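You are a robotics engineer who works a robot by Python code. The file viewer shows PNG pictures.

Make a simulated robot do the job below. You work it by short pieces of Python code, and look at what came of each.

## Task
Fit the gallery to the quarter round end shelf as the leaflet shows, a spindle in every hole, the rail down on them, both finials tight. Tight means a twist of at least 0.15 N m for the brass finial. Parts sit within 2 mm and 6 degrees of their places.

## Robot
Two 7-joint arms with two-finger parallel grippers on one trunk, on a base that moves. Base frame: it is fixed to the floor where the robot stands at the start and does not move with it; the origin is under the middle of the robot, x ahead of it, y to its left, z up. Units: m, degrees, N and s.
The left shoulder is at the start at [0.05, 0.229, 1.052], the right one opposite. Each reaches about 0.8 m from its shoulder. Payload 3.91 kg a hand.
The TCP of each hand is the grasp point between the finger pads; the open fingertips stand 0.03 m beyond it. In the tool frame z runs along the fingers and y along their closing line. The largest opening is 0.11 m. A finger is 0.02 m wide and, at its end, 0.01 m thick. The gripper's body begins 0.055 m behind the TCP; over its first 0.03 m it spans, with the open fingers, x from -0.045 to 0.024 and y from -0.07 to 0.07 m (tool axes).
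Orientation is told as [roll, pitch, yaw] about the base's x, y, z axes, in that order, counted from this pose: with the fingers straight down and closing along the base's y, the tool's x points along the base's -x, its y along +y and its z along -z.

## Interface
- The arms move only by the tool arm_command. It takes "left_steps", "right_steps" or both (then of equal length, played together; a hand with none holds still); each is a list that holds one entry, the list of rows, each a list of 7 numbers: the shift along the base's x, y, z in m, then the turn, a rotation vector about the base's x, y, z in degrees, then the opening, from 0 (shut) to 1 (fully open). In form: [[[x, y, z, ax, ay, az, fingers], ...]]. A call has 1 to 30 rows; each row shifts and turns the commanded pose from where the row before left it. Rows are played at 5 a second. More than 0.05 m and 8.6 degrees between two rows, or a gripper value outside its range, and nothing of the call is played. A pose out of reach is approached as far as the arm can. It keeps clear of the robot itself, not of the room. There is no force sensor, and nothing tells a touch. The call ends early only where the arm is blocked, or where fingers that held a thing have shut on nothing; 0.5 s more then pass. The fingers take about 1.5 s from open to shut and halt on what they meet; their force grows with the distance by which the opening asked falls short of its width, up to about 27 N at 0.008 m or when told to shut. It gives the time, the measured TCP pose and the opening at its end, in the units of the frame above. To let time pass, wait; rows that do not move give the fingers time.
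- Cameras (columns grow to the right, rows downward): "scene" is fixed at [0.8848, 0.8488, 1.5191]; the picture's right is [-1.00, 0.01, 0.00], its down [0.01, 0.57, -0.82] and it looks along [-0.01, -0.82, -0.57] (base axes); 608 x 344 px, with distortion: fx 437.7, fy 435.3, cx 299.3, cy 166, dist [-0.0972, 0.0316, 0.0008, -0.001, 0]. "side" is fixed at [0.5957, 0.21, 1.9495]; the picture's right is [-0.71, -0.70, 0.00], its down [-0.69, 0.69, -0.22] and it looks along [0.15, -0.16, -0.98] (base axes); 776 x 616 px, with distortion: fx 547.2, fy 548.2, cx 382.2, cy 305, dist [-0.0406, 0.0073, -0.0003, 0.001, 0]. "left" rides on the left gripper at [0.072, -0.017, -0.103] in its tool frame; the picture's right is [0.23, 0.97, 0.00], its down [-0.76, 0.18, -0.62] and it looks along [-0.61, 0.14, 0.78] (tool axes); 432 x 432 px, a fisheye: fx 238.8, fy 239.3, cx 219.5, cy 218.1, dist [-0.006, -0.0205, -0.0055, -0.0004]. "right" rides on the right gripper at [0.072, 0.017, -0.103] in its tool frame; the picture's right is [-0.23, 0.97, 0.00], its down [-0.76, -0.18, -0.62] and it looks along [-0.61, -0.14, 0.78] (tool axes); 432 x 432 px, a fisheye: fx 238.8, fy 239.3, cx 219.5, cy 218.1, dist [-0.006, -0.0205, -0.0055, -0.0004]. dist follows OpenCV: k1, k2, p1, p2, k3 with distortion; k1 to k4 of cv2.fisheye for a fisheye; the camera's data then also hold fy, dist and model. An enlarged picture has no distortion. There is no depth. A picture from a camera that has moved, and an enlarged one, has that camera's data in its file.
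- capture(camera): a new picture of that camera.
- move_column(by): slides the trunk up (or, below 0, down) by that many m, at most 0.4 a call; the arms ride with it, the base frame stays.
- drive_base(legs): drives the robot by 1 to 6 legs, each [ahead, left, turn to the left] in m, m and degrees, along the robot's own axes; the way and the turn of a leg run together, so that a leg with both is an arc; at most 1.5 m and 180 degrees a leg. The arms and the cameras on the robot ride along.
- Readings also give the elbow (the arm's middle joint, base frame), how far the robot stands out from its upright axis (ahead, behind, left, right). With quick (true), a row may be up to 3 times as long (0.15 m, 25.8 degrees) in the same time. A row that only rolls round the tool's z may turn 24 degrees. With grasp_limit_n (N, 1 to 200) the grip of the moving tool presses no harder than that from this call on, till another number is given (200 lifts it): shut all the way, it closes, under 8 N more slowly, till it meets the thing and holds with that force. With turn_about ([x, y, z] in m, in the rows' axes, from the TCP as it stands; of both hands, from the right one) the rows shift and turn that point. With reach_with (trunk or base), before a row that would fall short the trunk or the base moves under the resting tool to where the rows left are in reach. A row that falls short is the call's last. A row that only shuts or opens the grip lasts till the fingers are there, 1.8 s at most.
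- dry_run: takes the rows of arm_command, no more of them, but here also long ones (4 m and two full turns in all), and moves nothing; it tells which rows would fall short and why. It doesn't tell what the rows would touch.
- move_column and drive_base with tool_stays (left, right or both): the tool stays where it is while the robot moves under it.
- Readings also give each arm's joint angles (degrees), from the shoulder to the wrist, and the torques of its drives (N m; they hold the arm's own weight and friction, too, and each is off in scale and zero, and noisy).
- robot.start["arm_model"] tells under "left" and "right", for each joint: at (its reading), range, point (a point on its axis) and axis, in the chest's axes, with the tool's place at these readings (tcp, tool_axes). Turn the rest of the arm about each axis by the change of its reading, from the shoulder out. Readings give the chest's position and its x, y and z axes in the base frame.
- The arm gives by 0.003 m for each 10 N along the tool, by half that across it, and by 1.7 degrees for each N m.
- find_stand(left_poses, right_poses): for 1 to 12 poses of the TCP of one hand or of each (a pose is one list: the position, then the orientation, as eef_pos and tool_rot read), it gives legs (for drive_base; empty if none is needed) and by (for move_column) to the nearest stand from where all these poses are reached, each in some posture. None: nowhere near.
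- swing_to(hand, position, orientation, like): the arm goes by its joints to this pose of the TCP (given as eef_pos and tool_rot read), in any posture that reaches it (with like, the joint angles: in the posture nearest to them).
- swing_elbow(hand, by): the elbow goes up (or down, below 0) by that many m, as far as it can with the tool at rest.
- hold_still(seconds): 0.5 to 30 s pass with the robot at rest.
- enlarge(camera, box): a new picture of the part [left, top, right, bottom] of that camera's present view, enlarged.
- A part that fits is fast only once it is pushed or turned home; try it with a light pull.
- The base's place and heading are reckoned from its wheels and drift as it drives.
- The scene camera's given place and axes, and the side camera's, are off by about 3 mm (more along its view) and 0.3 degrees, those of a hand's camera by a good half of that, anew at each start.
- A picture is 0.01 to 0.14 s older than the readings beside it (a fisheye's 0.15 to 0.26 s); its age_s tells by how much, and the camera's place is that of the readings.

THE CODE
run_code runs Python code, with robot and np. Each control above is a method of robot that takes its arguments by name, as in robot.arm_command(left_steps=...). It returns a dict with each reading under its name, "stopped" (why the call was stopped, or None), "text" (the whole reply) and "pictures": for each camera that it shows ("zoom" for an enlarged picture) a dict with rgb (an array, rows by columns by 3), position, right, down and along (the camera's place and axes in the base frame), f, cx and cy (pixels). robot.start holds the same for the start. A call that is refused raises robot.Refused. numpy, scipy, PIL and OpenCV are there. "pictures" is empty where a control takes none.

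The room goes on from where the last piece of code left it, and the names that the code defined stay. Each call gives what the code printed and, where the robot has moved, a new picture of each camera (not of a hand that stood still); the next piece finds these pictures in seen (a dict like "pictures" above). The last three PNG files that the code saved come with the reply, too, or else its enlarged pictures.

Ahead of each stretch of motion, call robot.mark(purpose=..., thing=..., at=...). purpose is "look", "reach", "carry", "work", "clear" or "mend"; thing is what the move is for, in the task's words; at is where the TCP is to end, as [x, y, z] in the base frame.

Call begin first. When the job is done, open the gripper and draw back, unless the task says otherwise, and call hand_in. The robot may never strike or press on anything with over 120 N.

Request:
begin()

```text
The code runs in /workdir/runs/start0.
clock: 0.0
left_eef_pos: [0.43, 0.2266, 0.9901]
left_tool_rot: [0.0, -0.1, 0.0]
left_opening: 0.11
left_joint angles: [87.2, 47.9, -62.3, 105.6, 95.4, -115.2, 58.4]
left_joint torques: [10.52, 0.38, 5.32, 0.72, 0.04, -0.16, -0.12]
left_elbow: [0.2683, 0.4497, 1.052]
right_eef_pos: [0.393, -0.1384, 1.0478]
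right_tool_rot: [0.0, 0.0, 0.0]
right_opening: 0.1097
right_joint angles: [100.0, 35.6, -66.8, 105.7, -72.9, 115.2, -104.4]
right_joint torques: [11.89, -0.28, 5.76, -1.73, 0.03, -0.02, -0.05]
right_elbow: [0.3078, -0.3943, 1.1042]
trunk travel left (down, up): [-0.272, 0.231]
robot x, y, heading: [0.0008, -0.0018, 0.3]
stands out: [0.477, 0.295, 0.519, 0.462]
chest position: [-0.0007, -0.0005, 1.0522]
chest axes: [[1.0, 0.0, 0.0], [0.0, 1.0, 0.0], [0.0, 0.0, 1.0]]
at 0 s; pictures: scene, right, left, side
```

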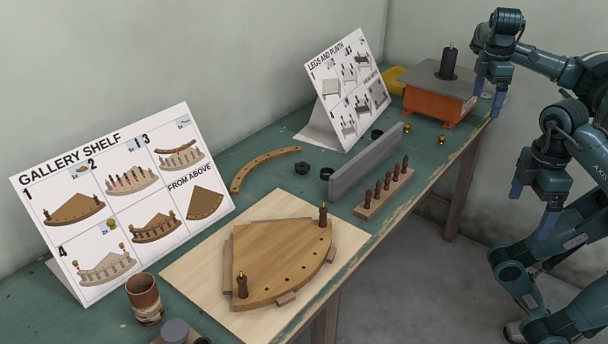

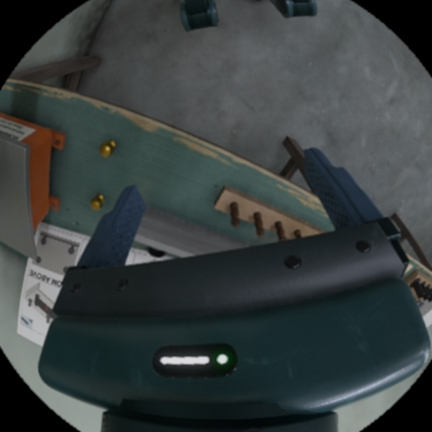

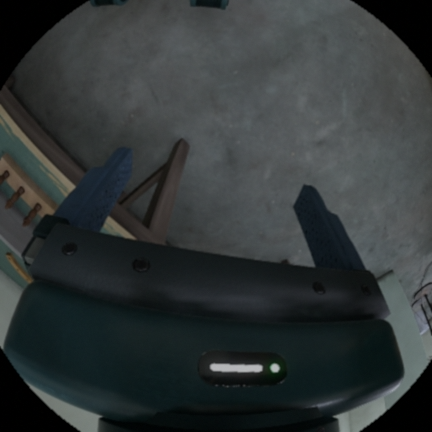

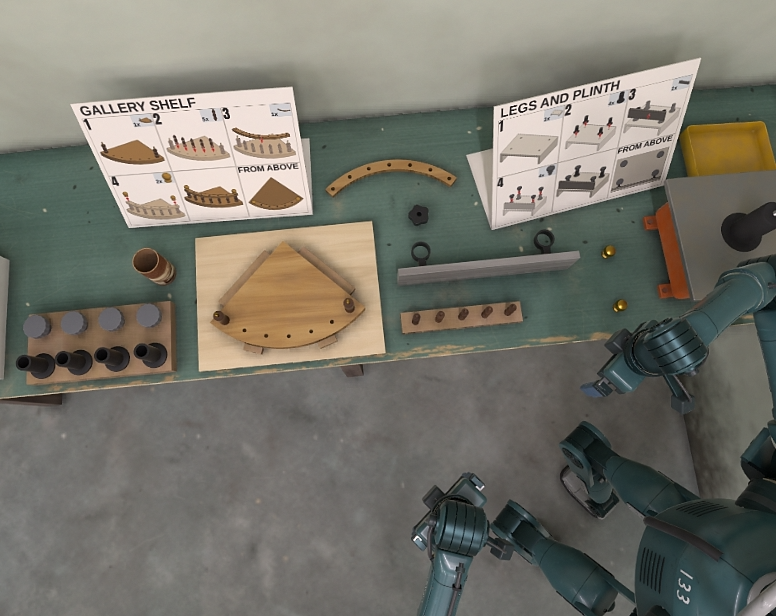

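```python
from PIL import Image
import cv2
def save(p,name,scale=1):
    im=Image.fromarray(p['rgb'] if isinstance(p,dict) else p)
    if scale!=1: im=im.resize((int(im.width*scale),int(im.height*scale)),Image.LANCZOS)
    im.save(name)
r=robot.enlarge(camera='scene',box=[0,90,250,320]); z=r['pictures']['zoom']; print(z['rgb'].shape, {k:v for k,v in z.items() if k!='rgb'}); save(z,'a.png')
r=robot.enlarge(camera='side',box=[60,70,330,240]); z=r['pictures']['zoom']; save(z,'b.png')
r=robot.enlarge(camera='side',box=[190,210,400,380]); z=r['pictures']['zoom']; save(z,'c.png')
print(robot.start.keys())
print(robot.start['arm_model'])
print(r['text'])
```

```text
(346, 608, 3) {'position': array([0.8848, 0.8488, 1.5191]), 'right': array([-0.9999,  0.0131,  0.    ]), 'down': array([ 0.0074,  0.5676, -0.8233]), 'along': array([-0.0108, -0.8232, -0.5676]), 'f': 624.0, 'cx': 479.3, 'cy': 114.0, 'age_s': 0.054}
dict_keys(['stopped', 'text', 'clock', 'left_eef_pos', 'left_tool_rot', 'left_opening', 'left_joint angles', 'left_joint torques', 'left_elbow', 'right_eef_pos', 'right_tool_rot', 'right_opening', 'right_joint angles', 'right_joint torques', 'right_elbow', 'trunk travel left (down, up)', 'robot x, y, heading', 'stands out', 'chest position', 'chest axes', 'pictures', 'arm_model'])
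{'left': {'at': [87.23, 47.89, -62.31, 105.55, 95.37, -115.17, 58.41], 'range': [[-66.0, 170.0], [-23.0, 147.0], [-147.0, 147.0], [2.0, 144.0], [-164.0, 164.0], [-115.0, 115.0], [-172.0, 172.0]], 'point': [[0.05, 0.1646, 0.0], [0.05, 0.229, 0.0], [0.1123, 0.298, -0.003], [0.2712, 0.4471, -0.0014], [0.3332, 0.3842, 0.0411], [0.43, 0.227, 0.1279], [0.43, 0.227, 0.0729]], 'axis': [[0.0, -1.0, 0.0], [0.0483, 0.0, 0.9988], [-0.6697, -0.7419, 0.0324], [0.3016, -0.3115, -0.9011], [-0.4742, 0.7709, -0.4252], [-0.8518, -0.5239, 0.0], [0.0, -0.0001, 1.0]], 'slides': [False, False, False, False, False, False, False], 'tcp': [0.43, 0.227, -0.0621], 'tool_axes': [[-1.0, -0.0001, 0.0], [-0.0001, 1.0, 0.0001], [0.0, 0.0001, -1.0]]}, 'right': {'at': [99.96, 35.56, -66.76, 105.68, -72.95, 115.16, -104.37], 'range': [[-66.0, 170.0], [-23.0, 147.0], [-147.0, 147.0], [2.0, 144.0], [-164.0, 164.0], [-115.0, 115.0], [-172.0, 172.0]], 'point': [[0.05, -0.1646, 0.0], [0.05, -0.229, 0.0], [0.1245, -0.2831, 0.0131], [0.3075, -0.3943, 0.0532], [0.347, -0.3173, 0.0994], [0.3928, -0.1385, 0.1861], [0.3928, -0.1385, 0.1311]], 'axis': [[0.0, -1.0, 0.0], [0.1729, 0.0, -0.9849], [0.8012, -0.5816, 0.1407], [-0.3849, -0.3211, 0.8653], [0.2245, 0.8768, 0.4252], [-0.9687, 0.2481, 0.0], [0.0, 0.0, -1.0]], 'slides': [False, False, False, False, False, False, False], 'tcp': [0.3928, -0.1385, -0.0039], 'tool_axes': [[-1.0, -0.0001, 0.0], [-0.0001, 1.0, 0.0], [0.0, 0.0, -1.0]]}}
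3.61 times; it has an f, cx and cy of its own
at 0 s; pictures: a.png, b.png, c.png
```

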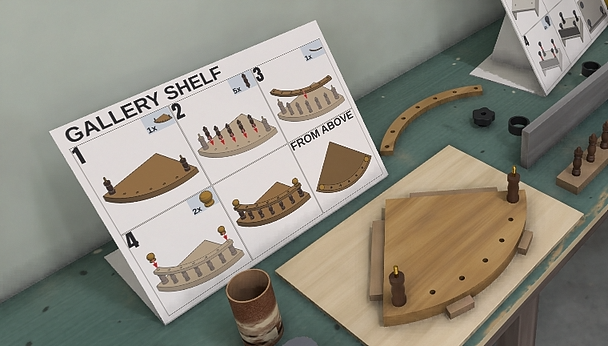

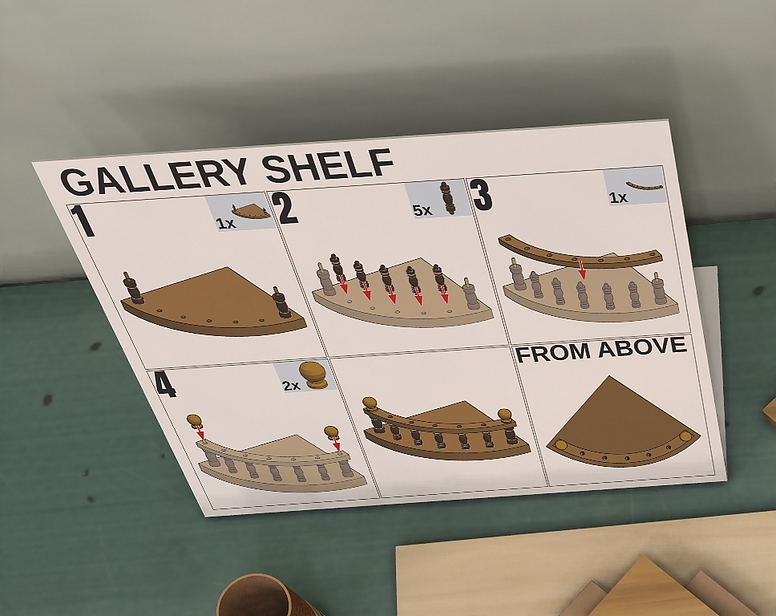

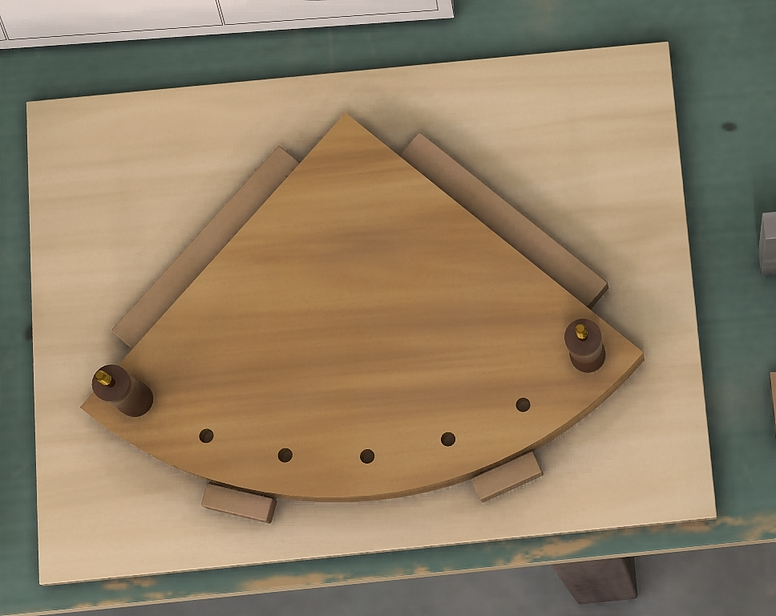

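```python
Z={}
def zoom(cam,box,name,scale=1):
    r=robot.enlarge(camera=cam,box=box); z=r['pictures']['zoom']; Z[name]=z; save(z,name+'.png',scale); print(name,z['rgb'].shape,r['text']); return z
zoom('side',[150,95,250,175],'l2')
zoom('side',[395,280,525,350],'rack')
zoom('scene',[345,145,425,225],'rack_s',1.5)
```

```text
l2 (616, 776, 3) 7.51 times; it has an f, cx and cy of its own
rack (616, 776, 3) 5.96 times; it has an f, cx and cy of its own
rack_s (346, 608, 3) 4.25 times; it has an f, cx and cy of its own
at 0 s; pictures: l2.png, rack.png, rack_s.png
```

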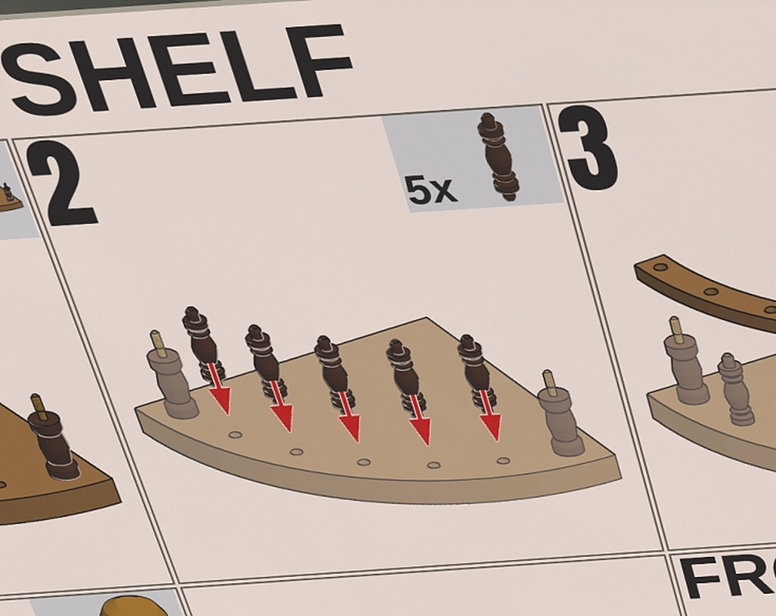

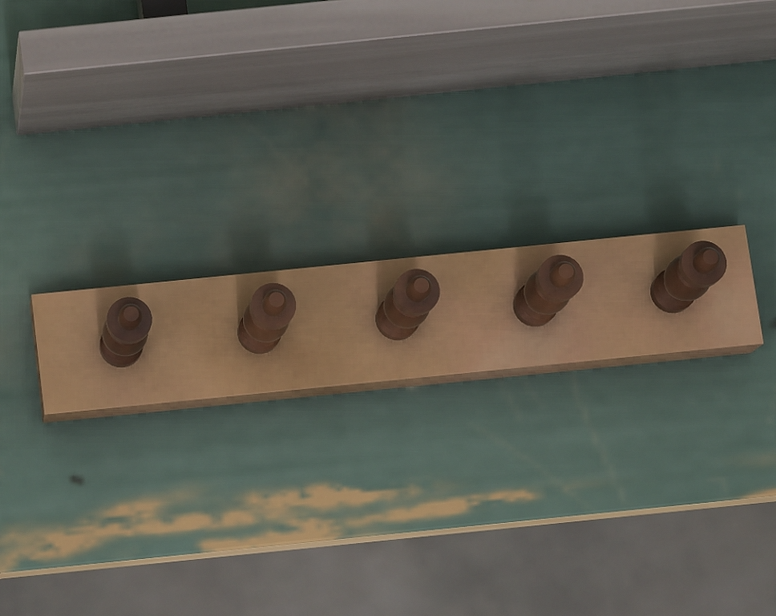

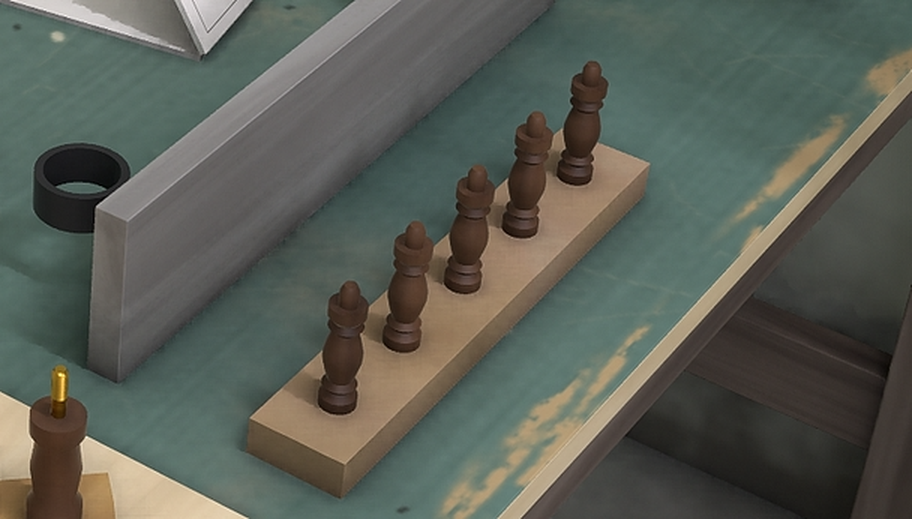

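```python
zoom('side',[320,130,465,230],'rail')
zoom('scene',[395,110,455,150],'fin_s',1.5)
zoom('scene',[215,195,345,315],'shelf_s',1.5)
```

```text
rail (616, 776, 3) 5.33 times; it has an f, cx and cy of its own
fin_s (346, 608, 3) 8.43 times; it has an f, cx and cy of its own
shelf_s (346, 608, 3) 2.82 times; it has an f, cx and cy of its own
at 0 s; pictures: rail.png, fin_s.png, shelf_s.png
```

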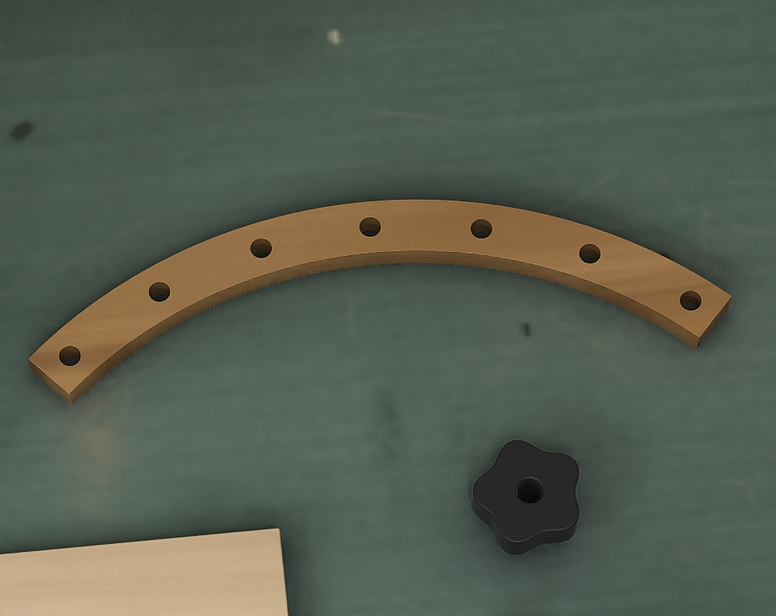

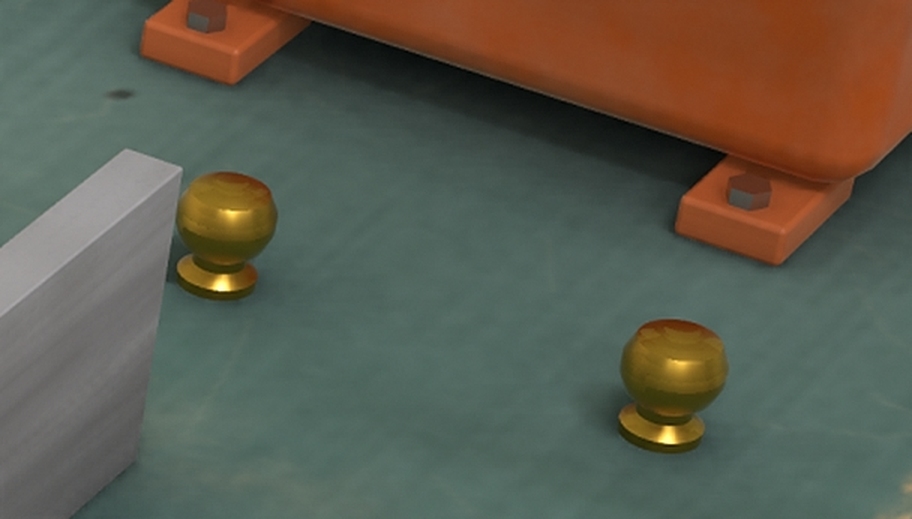

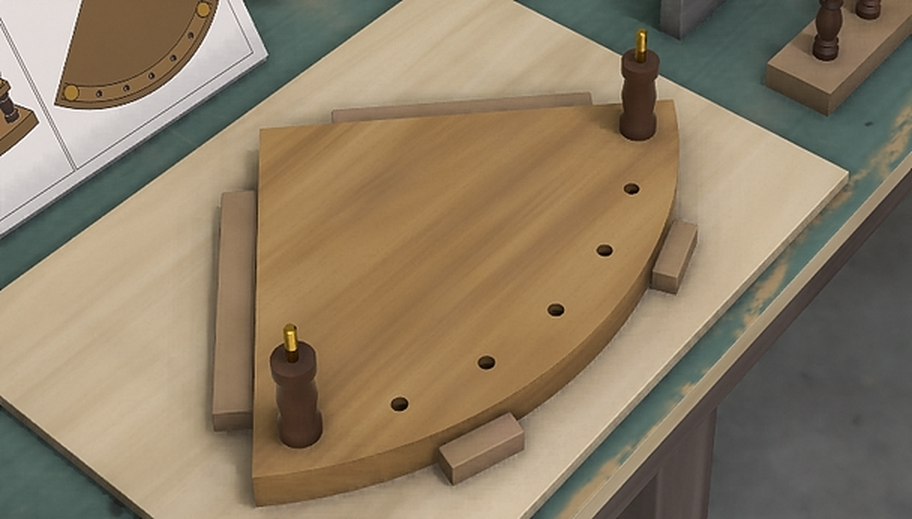

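```python
def ray(p,u,v):
    R=np.array([p['right'],p['down'],p['along']],float).T
    if 'dist' in p and p['dist'] is not None:
        K=np.array([[p['f'],0,p['cx']],[0,p.get('fy',p['f']),p['cy']],[0,0,1]],float)
        pt=np.array([[[u,v]]],float)
        if len(p['dist'])==4: x,y=cv2.fisheye.undistortPoints(pt,K,np.array(p['dist'],float))[0,0]
        else: x,y=cv2.undistortPoints(pt,K,np.array(p['dist'],float))[0,0]
    else:
        x=(u-p['cx'])/p['f']; y=(v-p['cy'])/p.get('fy',p['f'])
    d=R@np.array([x,y,1.]); return np.array(p['position'],float), d/np.linalg.norm(d)
def proj(p,X):
    R=np.array([p['right'],p['down'],p['along']],float)
    c=(np.atleast_2d(X)-np.array(p['position']))@R.T
    if 'dist' in p and p['dist'] is not None:
        K=np.array([[p['f'],0,p['cx']],[0,p.get('fy',p['f']),p['cy']],[0,0,1]],float)
        if len(p['dist'])==4: o=cv2.fisheye.projectPoints(c.reshape(-1,1,3),np.zeros(3),np.zeros(3),K,np.array(p['dist'],float))[0].reshape(-1,2)
        else: o=cv2.projectPoints(c.reshape(-1,1,3),np.zeros(3),np.zeros(3),K,np.array(p['dist'],float))[0].reshape(-1,2)
    else:
        o=np.c_[p['f']*c[:,0]/c[:,2]+p['cx'],p.get('fy',p['f'])*c[:,1]/c[:,2]+p['cy']]
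    return o[0] if np.ndim(X)==1 else o
def tri(*rays):
    A=np.zeros((3,3));b=np.zeros(3)
    for o,d in rays:
        M=np.eye(3)-np.outer(d,d);A+=M;b+=M@o
    X=np.linalg.solve(A,b)
    return X,[np.linalg.norm(np.cross(X-o,d)) for o,d in rays]
def onz(p,u,v,z):
    o,d=ray(p,u,v); return o+d*(z-o[2])/d[2]
np.set_printoptions(precision=4,suppress=True,linewidth=160)
print({k:v for k,v in robot.start['pictures']['right'].items() if k!='rgb'})
zoom('side',[200,275,305,360],'sA')
zoom('side',[270,275,375,360],'sB')
zoom('scene',[225,255,325,312],'cA',1.5)
```

```text
{'position': array([ 0.3197, -0.1235,  1.1497]), 'right': array([ 0.2274,  0.9738, -0.0019]), 'down': array([ 0.7615, -0.1766,  0.6236]), 'along': array([ 0.6069, -0.1433, -0.7818]), 'f': 238.8, 'cx': 219.5, 'cy': 218.1, 'fy': 239.3, 'dist': array([-0.006 , -0.0205, -0.0055, -0.0004]), 'model': 'fisheye', 'age_s': 0.211}
sA (616, 776, 3) 7.21 times; it has an f, cx and cy of its own
sB (616, 776, 3) 7.24 times; it has an f, cx and cy of its own
cA (346, 608, 3) 5.88 times; it has an f, cx and cy of its own
at 0 s; pictures: sA.png, sB.png, cA.png
```

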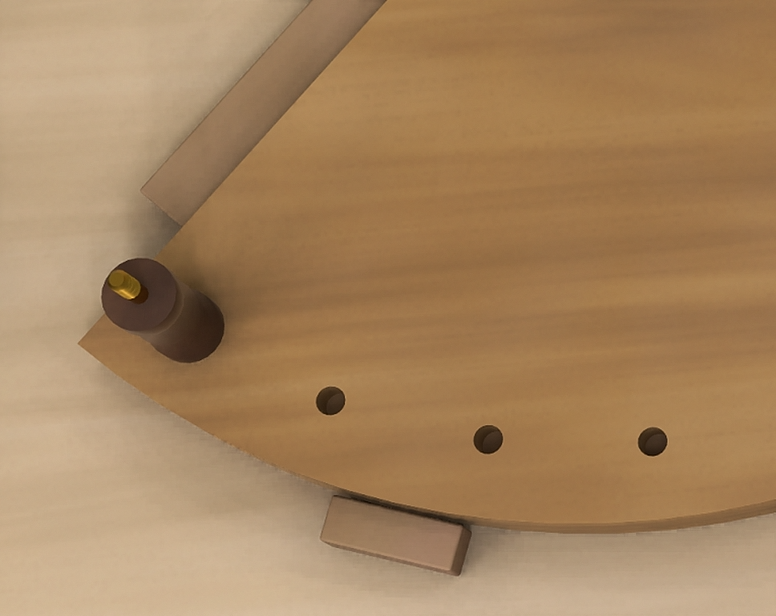

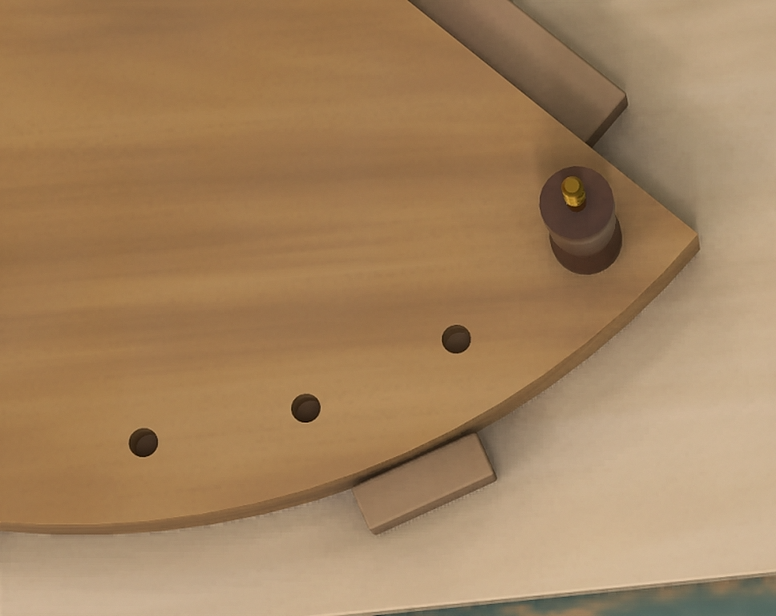

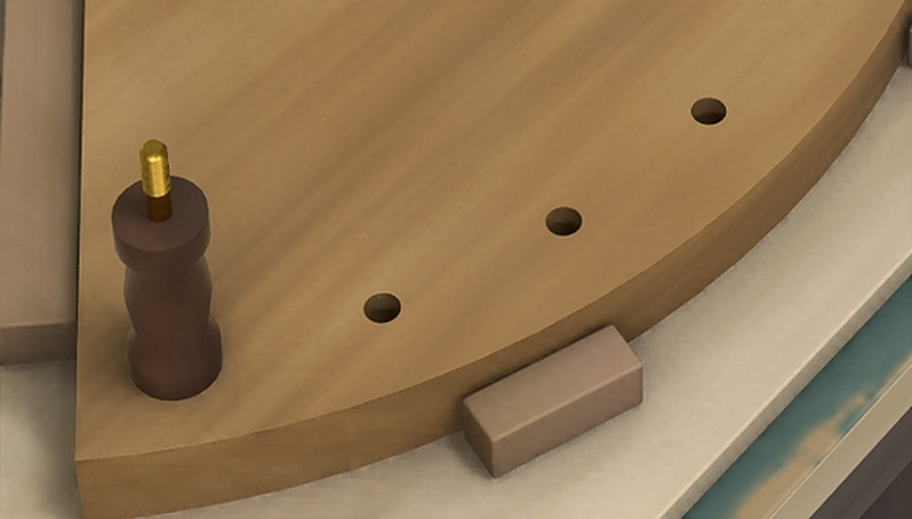

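```python
zoom('scene',[275,200,375,257],'cB',1.5)
zoom('scene',[218,140,318,197],'cR',1.5)
zoom('side',[555,230,675,325],'sF')
```

```text
cB (346, 608, 3) 5.96 times; it has an f, cx and cy of its own
cR (346, 608, 3) 6.01 times; it has an f, cx and cy of its own
sF (616, 776, 3) 6.33 times; it has an f, cx and cy of its own
at 0 s; pictures: cB.png, cR.png, sF.png
```

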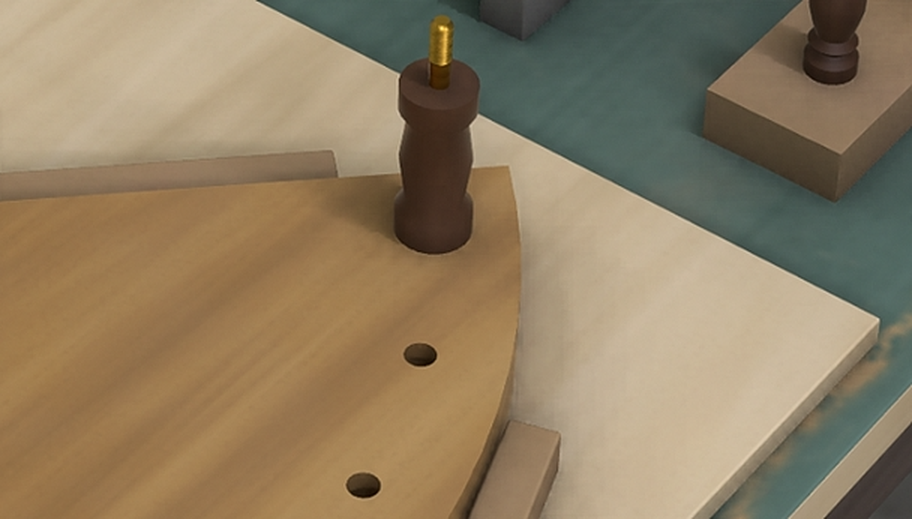

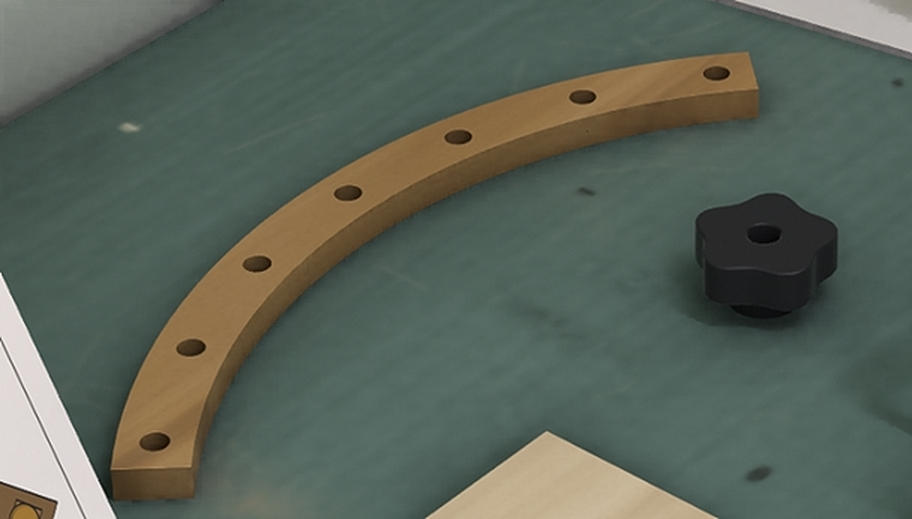

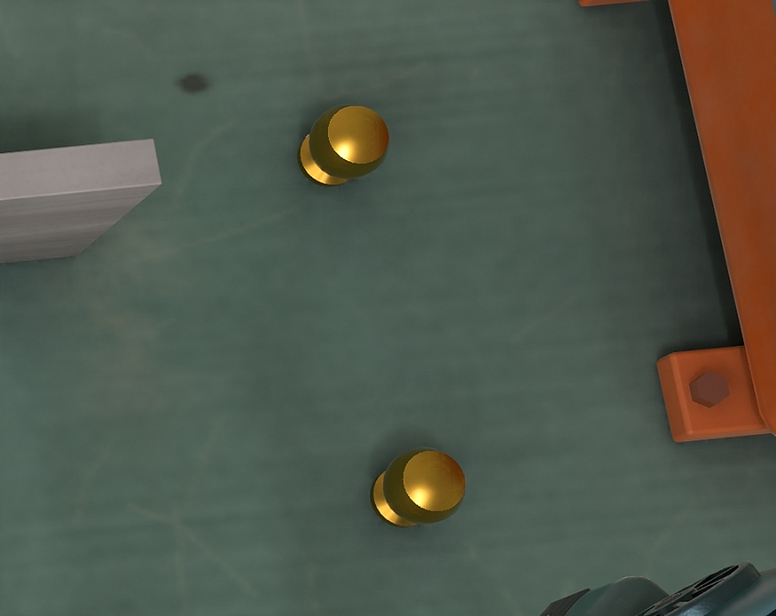

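```python
def blob(p,u,v,r=22,dark=True):
    g=p['rgb'].astype(float)[:,:,0]
    u0,v0=int(round(u)),int(round(v))
    x0,y0=max(u0-r,0),max(v0-r,0)
    w=g[y0:v0+r+1,x0:u0+r+1]
    w4=cv2.resize(w,None,fx=4,fy=4,interpolation=cv2.INTER_CUBIC)
    yy,xx=np.mgrid[:w.shape[0],:w.shape[1]]
    rr=np.hypot(xx+x0-u,yy+y0-v)
    inn=np.percentile(w[rr<4],80); out=np.percentile(w[(rr>r*0.8)&(rr<r)],60)
    m=(w4<(inn*0.35+out*0.65)).astype(np.uint8)
    n,lab=cv2.connectedComponents(m)
    l=lab[int((v-y0)*4+2),int((u-x0)*4+2)]
    c=max(cv2.findContours((lab==l).astype(np.uint8),cv2.RETR_EXTERNAL,cv2.CHAIN_APPROX_NONE)[0],key=len)
    (cx,cy),(a,b),ang=cv2.fitEllipse(c)
    return np.array([(cx+.5)/4-.5+x0,(cy+.5)/4-.5+y0]),(a/4,b/4)
def s15(u,v): return ((u+.5)/1.5-.5,(v+.5)/1.5-.5)
H=[]
obs={}
for i,(a,b) in enumerate([(('sA',330,400),('cA',382,307)),(('sA',488,439),('cA',563,221)),(('sA',652,441),('cA',708,111)),(('sB',305,408),('cB',363,485)),(('sB',456,339),('cB',420,354))]):
    pa,ea=blob(Z[a[0]],a[1],a[2]); pb,eb=blob(Z[b[0]],*s15(b[1],b[2]))
    ra,rb=ray(Z[a[0]],*pa),ray(Z[b[0]],*pb); obs['h%d'%i]=(ra,rb)
    X,e=tri(ra,rb); H.append(X); 
    print(X,np.array(e),np.array(ea)*np.dot(X-ra[0],Z[a[0]]['along'])/Z[a[0]]['f'])
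H=np.array(H); print(np.linalg.norm(np.diff(H,axis=0),axis=1))
RH=[]
for i,(a,b) in enumerate(zip([(69,355),(159,291),(260,248),(370,227),(481,228),(590,253),(690,300)],[(154,441),(191,347),(257,264),(348,193),(458,137),(582,97),(716,73)])):
    pa,ea=blob(Z['rail'],*a,r=16); pb,eb=blob(Z['cR'],*s15(*b),r=12)
    if np.linalg.norm(pb-s15(*b))>1.5: pb=np.array(s15(*b))
    ra,rb=ray(Z['rail'],*pa),ray(Z['cR'],*pb); obs['r%d'%i]=(ra,rb)
    X,e=tri(ra,rb); RH.append(X); print(X,np.array(e),np.array(ea)*np.dot(X-ra[0],Z['rail']['along'])/Z['rail']['f'])
RH=np.array(RH); print(np.linalg.norm(np.diff(RH,axis=0),axis=1),np.linalg.norm(RH[0]-RH[-1]))
def T(a,ua,b,ub,name=''):
    ra,rb=ray(Z[a],*ua),ray(Z[b],*s15(*ub)); obs[name]=(ra,rb)
    X,e=tri(ra,rb); print(name,X,np.array(e)); return X
PA=T('sA',(118,278),'cA',(153,146),'studA top'); PAs=T('sA',(138,294),'cA',(160,213),'postA top')
PB=T('sB',(572,186),'cB',(441,21),'studB top'); PBs=T('sB',(577,203),'cB',(439,84),'postB top')
print(np.linalg.norm(PA-PB))
SP=[T('rack',a,'rack_s',b,'sp%d'%i) for i,(a,b) in enumerate(zip([(131,314),(276,299),(420,286),(564,271),(708,257)],[(350,285),(415,225),(477,169),(536,115),(592,65)]))]
F1=T('sF',(358,134),'fin_s',(229,190),'fin1 top');F2=T('sF',(434,480),'fin_s',(676,338),'fin2 top')
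T('rack',(44,415),'cB',(839,155),'rack top corner');T('rack',(45,422),'cB',(834,202),'rack bottom corner')
T('rack',(32,295),'cB',(708,88),'rack top corner2')
T('sF',(161,183),'fin_s',(182,168),'plinth top');T('sF',(194,83),'fin_s',(120,94),'table spot')
T('rack',(24,73),'rack_s',(129,222),'plinth top2')
T('rail',(334,37),'cR',(129,127),'table spot2');T('rail',(527,329),'cR',(586,191),'table spot3')
T('sB',(698,234),'cB',(510,166),'shelf cornerB');T('sA',(78,343),'cA',(76,461),'shelf cornerA')
```

```text
[0.9421 0.2719 0.82  ] [0.0008 0.0008] [0.0082 0.0087]
[0.9013 0.2474 0.8199] [0.0009 0.0009] [0.0083 0.0087]
[0.8671 0.2143 0.8198] [0.001 0.001] [0.0083 0.0087]
[0.8411 0.1744 0.8197] [0.0009 0.0009] [0.0083 0.0086]
[0.8248 0.1296 0.8196] [0.001 0.001] [0.0084 0.0086]
[0.0476 0.0476 0.0476 0.0477]
[ 1.046  -0.0862  0.8015] [0.0008 0.0008] [0.0085 0.0093]
[ 1.04   -0.1335  0.8016] [0.0009 0.0009] [0.0084 0.0092]
[ 1.0235 -0.1782  0.8016] [0.0009 0.0009] [0.0084 0.0092]
[ 0.9973 -0.2181  0.8016] [0.001 0.001] [0.0084 0.0092]
[ 0.9629 -0.251   0.8016] [0.0011 0.0011] [0.0084 0.0092]
[ 0.922  -0.2753  0.8015] [0.0012 0.0012] [0.0084 0.0092]
[ 0.8766 -0.2898  0.8014] [0.0012 0.0012] [0.0084 0.0092]
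[0.0477 0.0477 0.0477 0.0476 0.0476 0.0477] 0.26483578440047434
studA top [0.9872 0.2861 0.89  ] [0.0005 0.0005]
postA top [0.9872 0.2866 0.8696] [0.0005 0.0005]
studB top [0.8188 0.0823 0.8894] [0.0011 0.0011]
postB top [0.8186 0.0823 0.8686] [0.0011 0.0011]
0.2643381674633185
sp0 [0.7018 0.0033 0.8647] [0.0015 0.0015]
sp1 [ 0.6705 -0.0352  0.8646] [0.0016 0.0016]
sp2 [ 0.6389 -0.073   0.8646] [0.0018 0.0018]
sp3 [ 0.6074 -0.1112  0.8649] [0.0017 0.0017]
sp4 [ 0.5757 -0.1494  0.8647] [0.0016 0.0016]
fin1 top [ 0.5072 -0.4098  0.8158] [0.002 0.002]
fin2 top [ 0.4119 -0.3336  0.8155] [0.0024 0.0024]
rack top corner [0.7041 0.0403 0.8063] [0.0016 0.0016]
rack bottom corner [0.7038 0.0392 0.7881] [0.0015 0.0015]
rack top corner2 [0.7372 0.0123 0.8069] [0.0013 0.0013]
plinth top [ 0.5462 -0.3213  0.8714] [0.0016 0.0016]
table spot [ 0.5584 -0.3516  0.8763] [0.001 0.001]
plinth top2 [ 0.785  -0.0303  0.8711] [0.0007 0.0007]
table spot2 [ 1.076  -0.2759  0.7902] [0.0011 0.0011]
table spot3 [ 0.9202 -0.236   0.7895] [0.0012 0.0012]
shelf cornerB [0.7968 0.0582 0.8194] [0.001 0.001]
shelf cornerA [1.0067 0.3122 0.8199] [0.0005 0.0005]
at 0 s; pictures: none, as the robot has not moved
```

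```python
zoom('scene',[350,180,400,215],'sp_s',1.5)
zoom('scene',[490,150,590,250],'lf_s',1.5)
zoom('scene',[400,150,608,344],'base_s',1.5)
```

```text
sp_s (346, 608, 3) 9.74 times; it has an f, cx and cy of its own
lf_s (346, 608, 3) 3.29 times; it has an f, cx and cy of its own
base_s (346, 608, 3) 1.68 times; it has an f, cx and cy of its own
at 0 s; pictures: sp_s.png, lf_s.png, base_s.png
```

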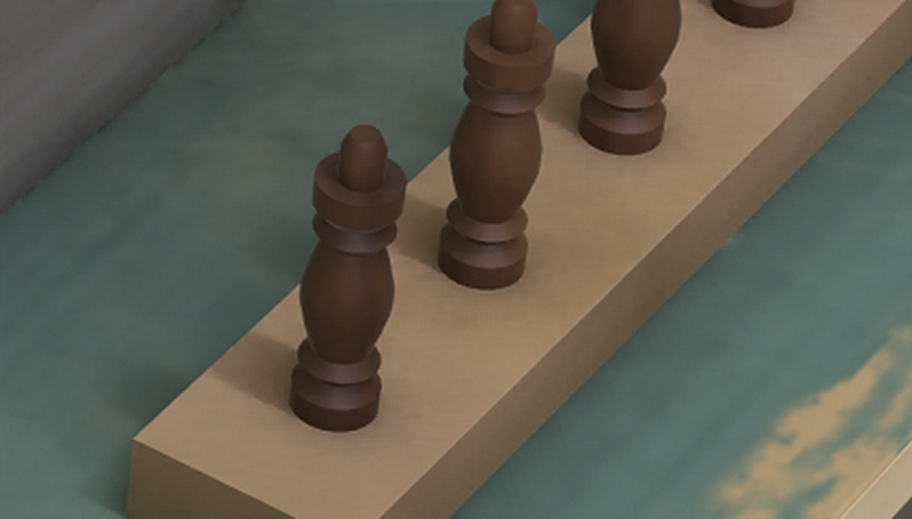

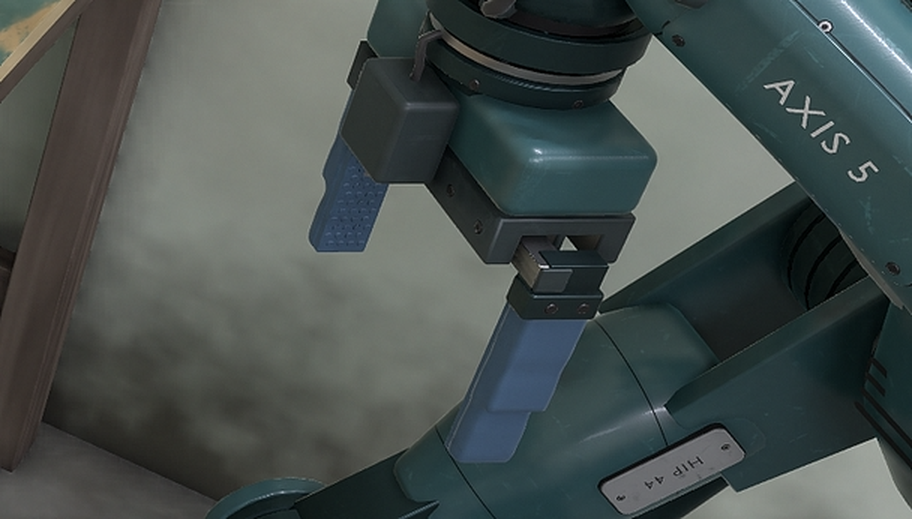

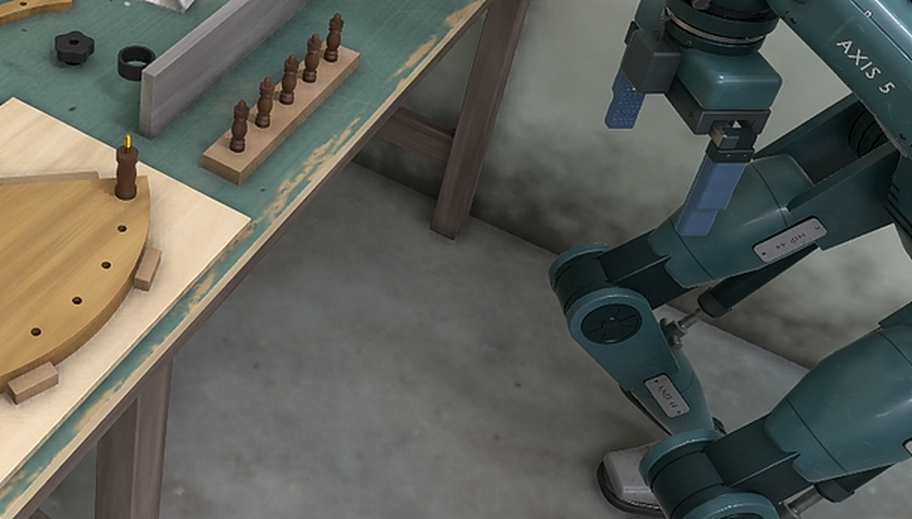

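```python
zoom('side',[400,300,776,616],'base_t')
zoom('right',[60,90,380,330],'rz',2)
zoom('left',[50,90,370,330],'lz',2)
```

```text
base_t (616, 776, 3) 1.89 times; it has an f, cx and cy of its own
rz (432, 432, 3) 0.97 times; it has an f, cx and cy of its own
lz (432, 432, 3) 0.96 times; it has an f, cx and cy of its own
at 0 s; pictures: base_t.png, rz.png, lz.png
```

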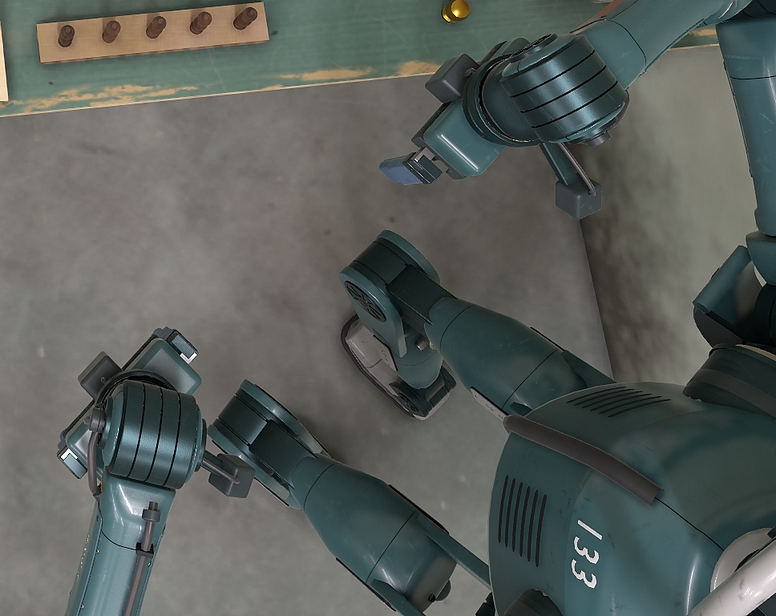

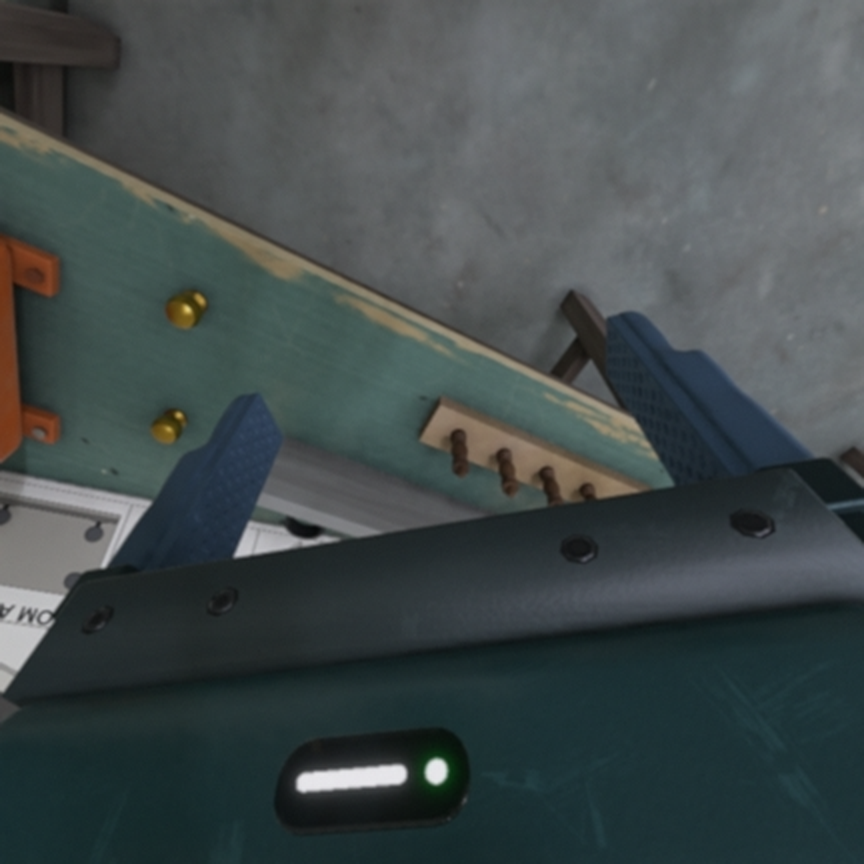

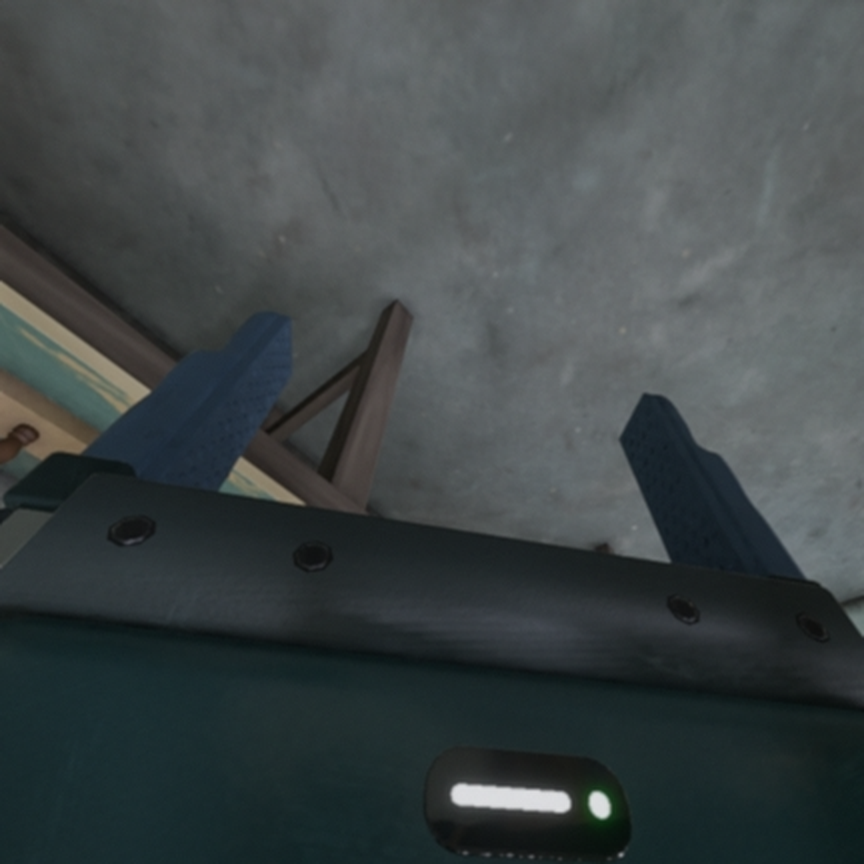

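```python
from scipy.spatial.transform import Rotation as Rot
def s2(u,v): return ((u+.5)/2-.5,(v+.5)/2-.5)
S0=robot.start['pictures']
e1=onz(S0['side'],0,398,0.7895); e2=onz(S0['side'],600,339,0.7895)
print(e1,e2,np.degrees(np.arctan2(*(e1-e2)[1::-1])))
TH=np.radians(np.degrees(np.arctan2(*(e1-e2)[1::-1]))-90); U=np.array([np.cos(TH),np.sin(TH),0]); V=np.array([-np.sin(TH),np.cos(TH),0]); ZZ=np.array([0,0,1.])
def uv(X): X=np.array(X); return np.array([X@U,X@V,X[...,2]]).T
def xyz(u,v,z): return u*U+v*V+z*ZZ
print('edge',uv(e1),uv(e2))
print('leg mid',[uv(onz(Z['lz'],*s2(*p),0)) for p in [(397,299),(413,318),(385,310)]])
print('leg mid r',[uv(onz(Z['rz'],*s2(*p),0)) for p in [(572,290),(587,299)]])
print('leg right',[uv(onz(Z['rz'],*s2(*p),0)) for p in [(120,40),(118,66)]], uv(onz(Z['base_s'],*s15(455,240),0)))
X,e=tri(ray(Z['base_t'],362,250),ray(Z['base_s'],*s15(557,285)));print('knee R',X,e)
print('toe',onz(Z['base_t'],345,325,0.02))
print('holes',uv(H));print('posts',uv(PA),uv(PB));print('sp',uv(np.array(SP)));print('rail',uv(RH));print('fin',uv(F1),uv(F2))
for n,a,b in [('leaf1 TR',(293,87),(186,102)),('leaf1 TL',(71,104),(9,178)),('leaf1 BR',(313,214),(235,208)),('leaf2 TL',(494,106),(305,64)),('leaf2 TR',(701,58),(360,28)),('leaf2 BL',(492,229),(345,152)),('sander top',(770,212),(451,47)),('sander table',(665,180),(397,78)),('mug',(147,262),(140,283))]:
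    X,e=tri(ray(S0['side'],*a),ray(S0['scene'],*b)); print(n,uv(X),e[0])
R0=np.diag([-1.,1,-1])
def Rtool(rpy): return Rot.from_euler('xyz',rpy,degrees=True).as_matrix()@R0
def rpy_of(R): return Rot.from_matrix(R@R0.T).as_euler('xyz',degrees=True)
st=robot.start
def tips(st,h):
    R=Rtool(st[h+'_tool_rot']);p=np.array(st[h+'_eef_pos']);o=st[h+'_opening']
    return np.array([p+R@np.array([x,s*(o/2+t),0.03]) for s in(-1,1) for x,t in[(-.01,0),(.01,0),(.01,.01),(-.01,.01)]])
def zat(cam,X,name,half=None,scale=None,marks=None,st=None):
    p=robot.capture(camera=cam)['pictures'][cam]
    u,v=proj(p,np.array(X,float)); h,w=p['rgb'].shape[:2]
    hw=half or w/12; hh=hw*h/w
    u=min(max(u,hw),w-hw); v=min(max(v,hh),h-hh)
    r=robot.enlarge(camera=cam,box=[int(round(x)) for x in(u-hw,v-hh,u+hw,v+hh)]); z=r['pictures']['zoom']; Z[name]=z; z['st']={k:v for k,v in p.items() if k!='rgb'}
    show(name,marks,scale)
    return z
def show(name,marks=None,scale=None,out=None):
    z=Z[name]; w=z['rgb'].shape[1]
    s=scale or {608:1.5,776:1,432:2}[w]; z['s']=s
    im=np.ascontiguousarray(cv2.resize(z['rgb'],None,fx=s,fy=s,interpolation=cv2.INTER_CUBIC))
    if marks is not None:
        for q in proj(z,np.atleast_2d(np.array(marks,float))):
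            q=(q+.5)*s-.5
            if abs(q).max()<5000: cv2.circle(im,(int(round(q[0]*16)),int(round(q[1]*16))),20,(255,0,0),-1,cv2.LINE_AA,4)
    Image.fromarray(im).save((out or name)+'.png')
def rs(name,u,v):
    z=Z[name]; s=z['s']; return ray(z,(u+.5)/s-.5,(v+.5)/s-.5)
zat('scene',tips(st,'left').mean(0),'t1',marks=tips(st,'left'))
zat('scene',tips(st,'right').mean(0),'t2',marks=tips(st,'right'))
zat('side',tips(st,'right').mean(0),'t3',marks=tips(st,'right'))
```

```text
[1.217  0.744  0.7895] [ 0.3921 -0.2514  0.7895] 50.346489414175785
edge [0.4623 1.3494 0.7895] [0.4623 0.0567 0.7895]
leg mid [array([0.5133, 0.5848, 0.    ]), array([0.514 , 0.6424, 0.    ]), array([0.5545, 0.5868, 0.    ])]
leg mid r [array([0.5124, 0.5897, 0.    ]), array([ 0.5136,  0.6367, -0.    ])]
leg right [array([ 0.5156, -0.4382,  0.    ]), array([ 0.5568, -0.439 ,  0.    ])] [ 0.519  -0.4455 -0.    ]
knee R [ 0.2303 -0.1407  0.4475] [np.float64(0.0040708188377613416), np.float64(0.004070818837761435)]
toe [ 0.0585 -0.1172  0.02  ]
holes [[0.5519 0.8105 0.82  ]
 [0.5361 0.7656 0.8199]
 [0.5308 0.7183 0.8198]
 [0.5363 0.671  0.8197]
 [0.5523 0.6261 0.8196]]
posts [0.5775 0.8502 0.89  ] [0.5778 0.5859 0.8894]
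sp [[0.5383 0.4504 0.8647]
 [0.5387 0.4007 0.8646]
 [0.5385 0.3515 0.8646]
 [0.5386 0.302  0.8649]
 [0.5386 0.2524 0.8647]]
rail [[0.8604 0.6011 0.8015]
 [0.8859 0.5609 0.8016]
 [0.9017 0.5159 0.8016]
 [0.907  0.4685 0.8016]
 [0.9015 0.4212 0.8016]
 [0.8856 0.3764 0.8015]
 [0.8598 0.3363 0.8014]]
fin [0.6521 0.0081 0.8158] [0.53   0.006  0.8155]
leaf1 TR [0.9557 0.646  1.0492] 0.0005332295507877159
leaf1 TL [0.9654 1.0632 1.0514] 0.00016187165853919272
leaf1 BR [0.808  0.651  0.7932] 0.001096370642256819
leaf2 TL [0.8759 0.2802 1.0539] 0.00047365570406924005
leaf2 TR [ 0.9489 -0.1343  1.0479] 0.0014035843598959917
leaf2 BL [0.7331 0.2561 0.797 ] 0.002998771676718442
sander top [ 0.6299 -0.1964  1.0343] 0.0008260641051325115
sander table [ 0.7573 -0.0835  0.923 ] 0.00042228299877953033
mug [0.7005 0.9887 0.888 ] 0.002184246155964002
at 0 s; pictures: t1.png, t2.png, t3.png
```

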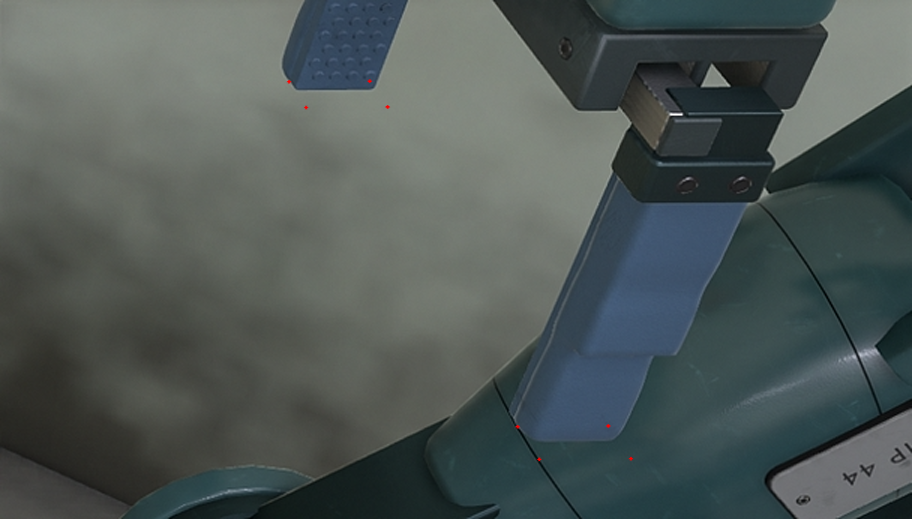

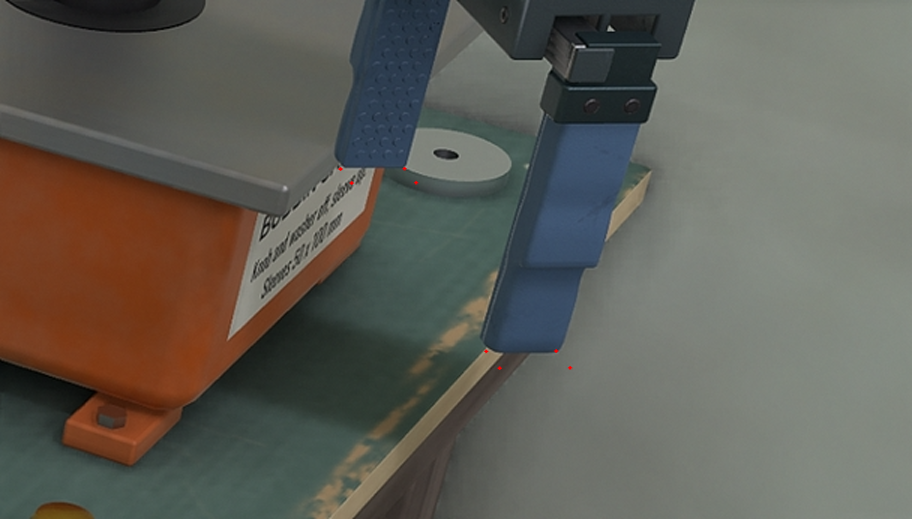

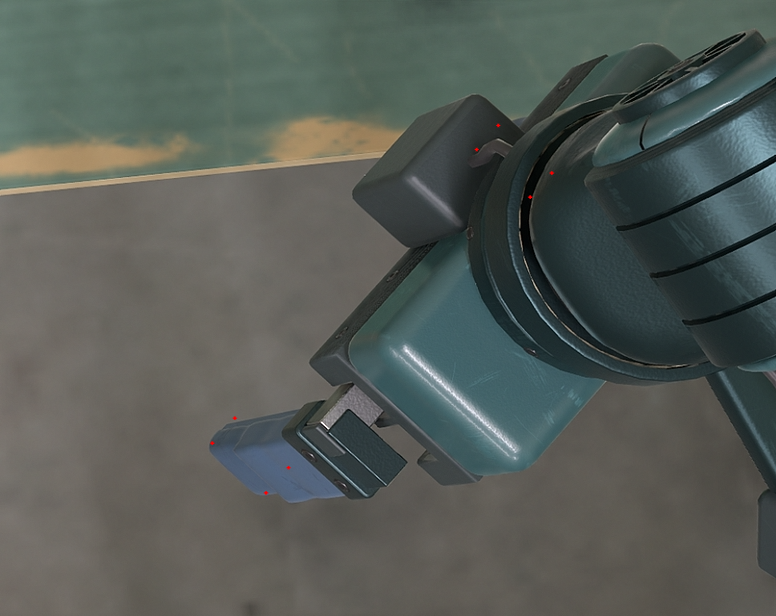

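```python
YB=np.degrees(TH)
def pose(X,z,yaw): return [float(X[0]),float(X[1]),float(z),0,0,float(yaw)]
poses=[pose(SP[0],.856,YB+90),pose(SP[4],.856,YB+90),pose(H[0],.87,YB+90),pose(H[4],.87,YB+90),pose(RH[3],.82,YB-90),pose(H[2],.90,YB+90),pose(F1,.83,YB),pose(F2,.83,YB),pose(PA,.92,YB+90),pose(PB,.92,YB+90)]
try:
    r=robot.find_stand(right_poses=poses); print(r['text'])
except Exception as e: print(e)
r=robot.dry_run(right_steps=[[[0,-0.1,-0.2,0,0,50,.4],[0,0,0,0,0,60,.4],[0,0,0,0,0,60,.4]]]); print(r)
AM=robot.start['arm_model']
def fk(h,q):
    m=AM[h]; Rt=np.eye(3); t=np.zeros(3); pts=[]
    for i in range(7):
        a=np.array(m['axis'][i]); a=a/np.linalg.norm(a); p=np.array(m['point'][i])
        pts.append(Rt@p+t)
        Ri=Rot.from_rotvec(a*np.radians(q[i]-m['at'][i])).as_matrix()
        t=t+Rt@(p-Ri@p); Rt=Rt@Ri
    return Rt@np.array(m['tcp'])+t, Rt@np.array(m['tool_axes']).T, np.array(pts)
for e in (2,20,30,60,105,130,144):
    q=list(AM['right']['at']); q[3]=e; _,_,pts=fk('right',q); print(e,np.linalg.norm(pts[5]-pts[1]))
```

```text
legs: [[0.45, 0.225, 0.0], [0.0, 0.0, 30.0]]
by: 0.2
{'stopped': None, 'text': 'right hand would fall short: row 2, 3 (row 2: joint 7 at its end (1 is at the shoulder); short by 0.001 m and 58.0 degrees; another posture of the arm reaches the last pose; with reach_with the robot looks for a place from which the rows are in reach)', 'right hand would fall short': 'row 2, 3 (row 2: joint 7 at its end (1 is at the shoulder); short by 0.001 m and 58.0 degrees; another posture of the arm reaches the last pose; with reach_with the robot looks for a place from which the rows are in reach)', 'pictures': {}}
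2 0.6104912547178891
20 0.6075817105930165
30 0.599482827031188
60 0.5482392653877833
105 0.40315119580754366
130 0.2942141309571783
144 0.2267837669321558
at 0 s; pictures: scene, side
```

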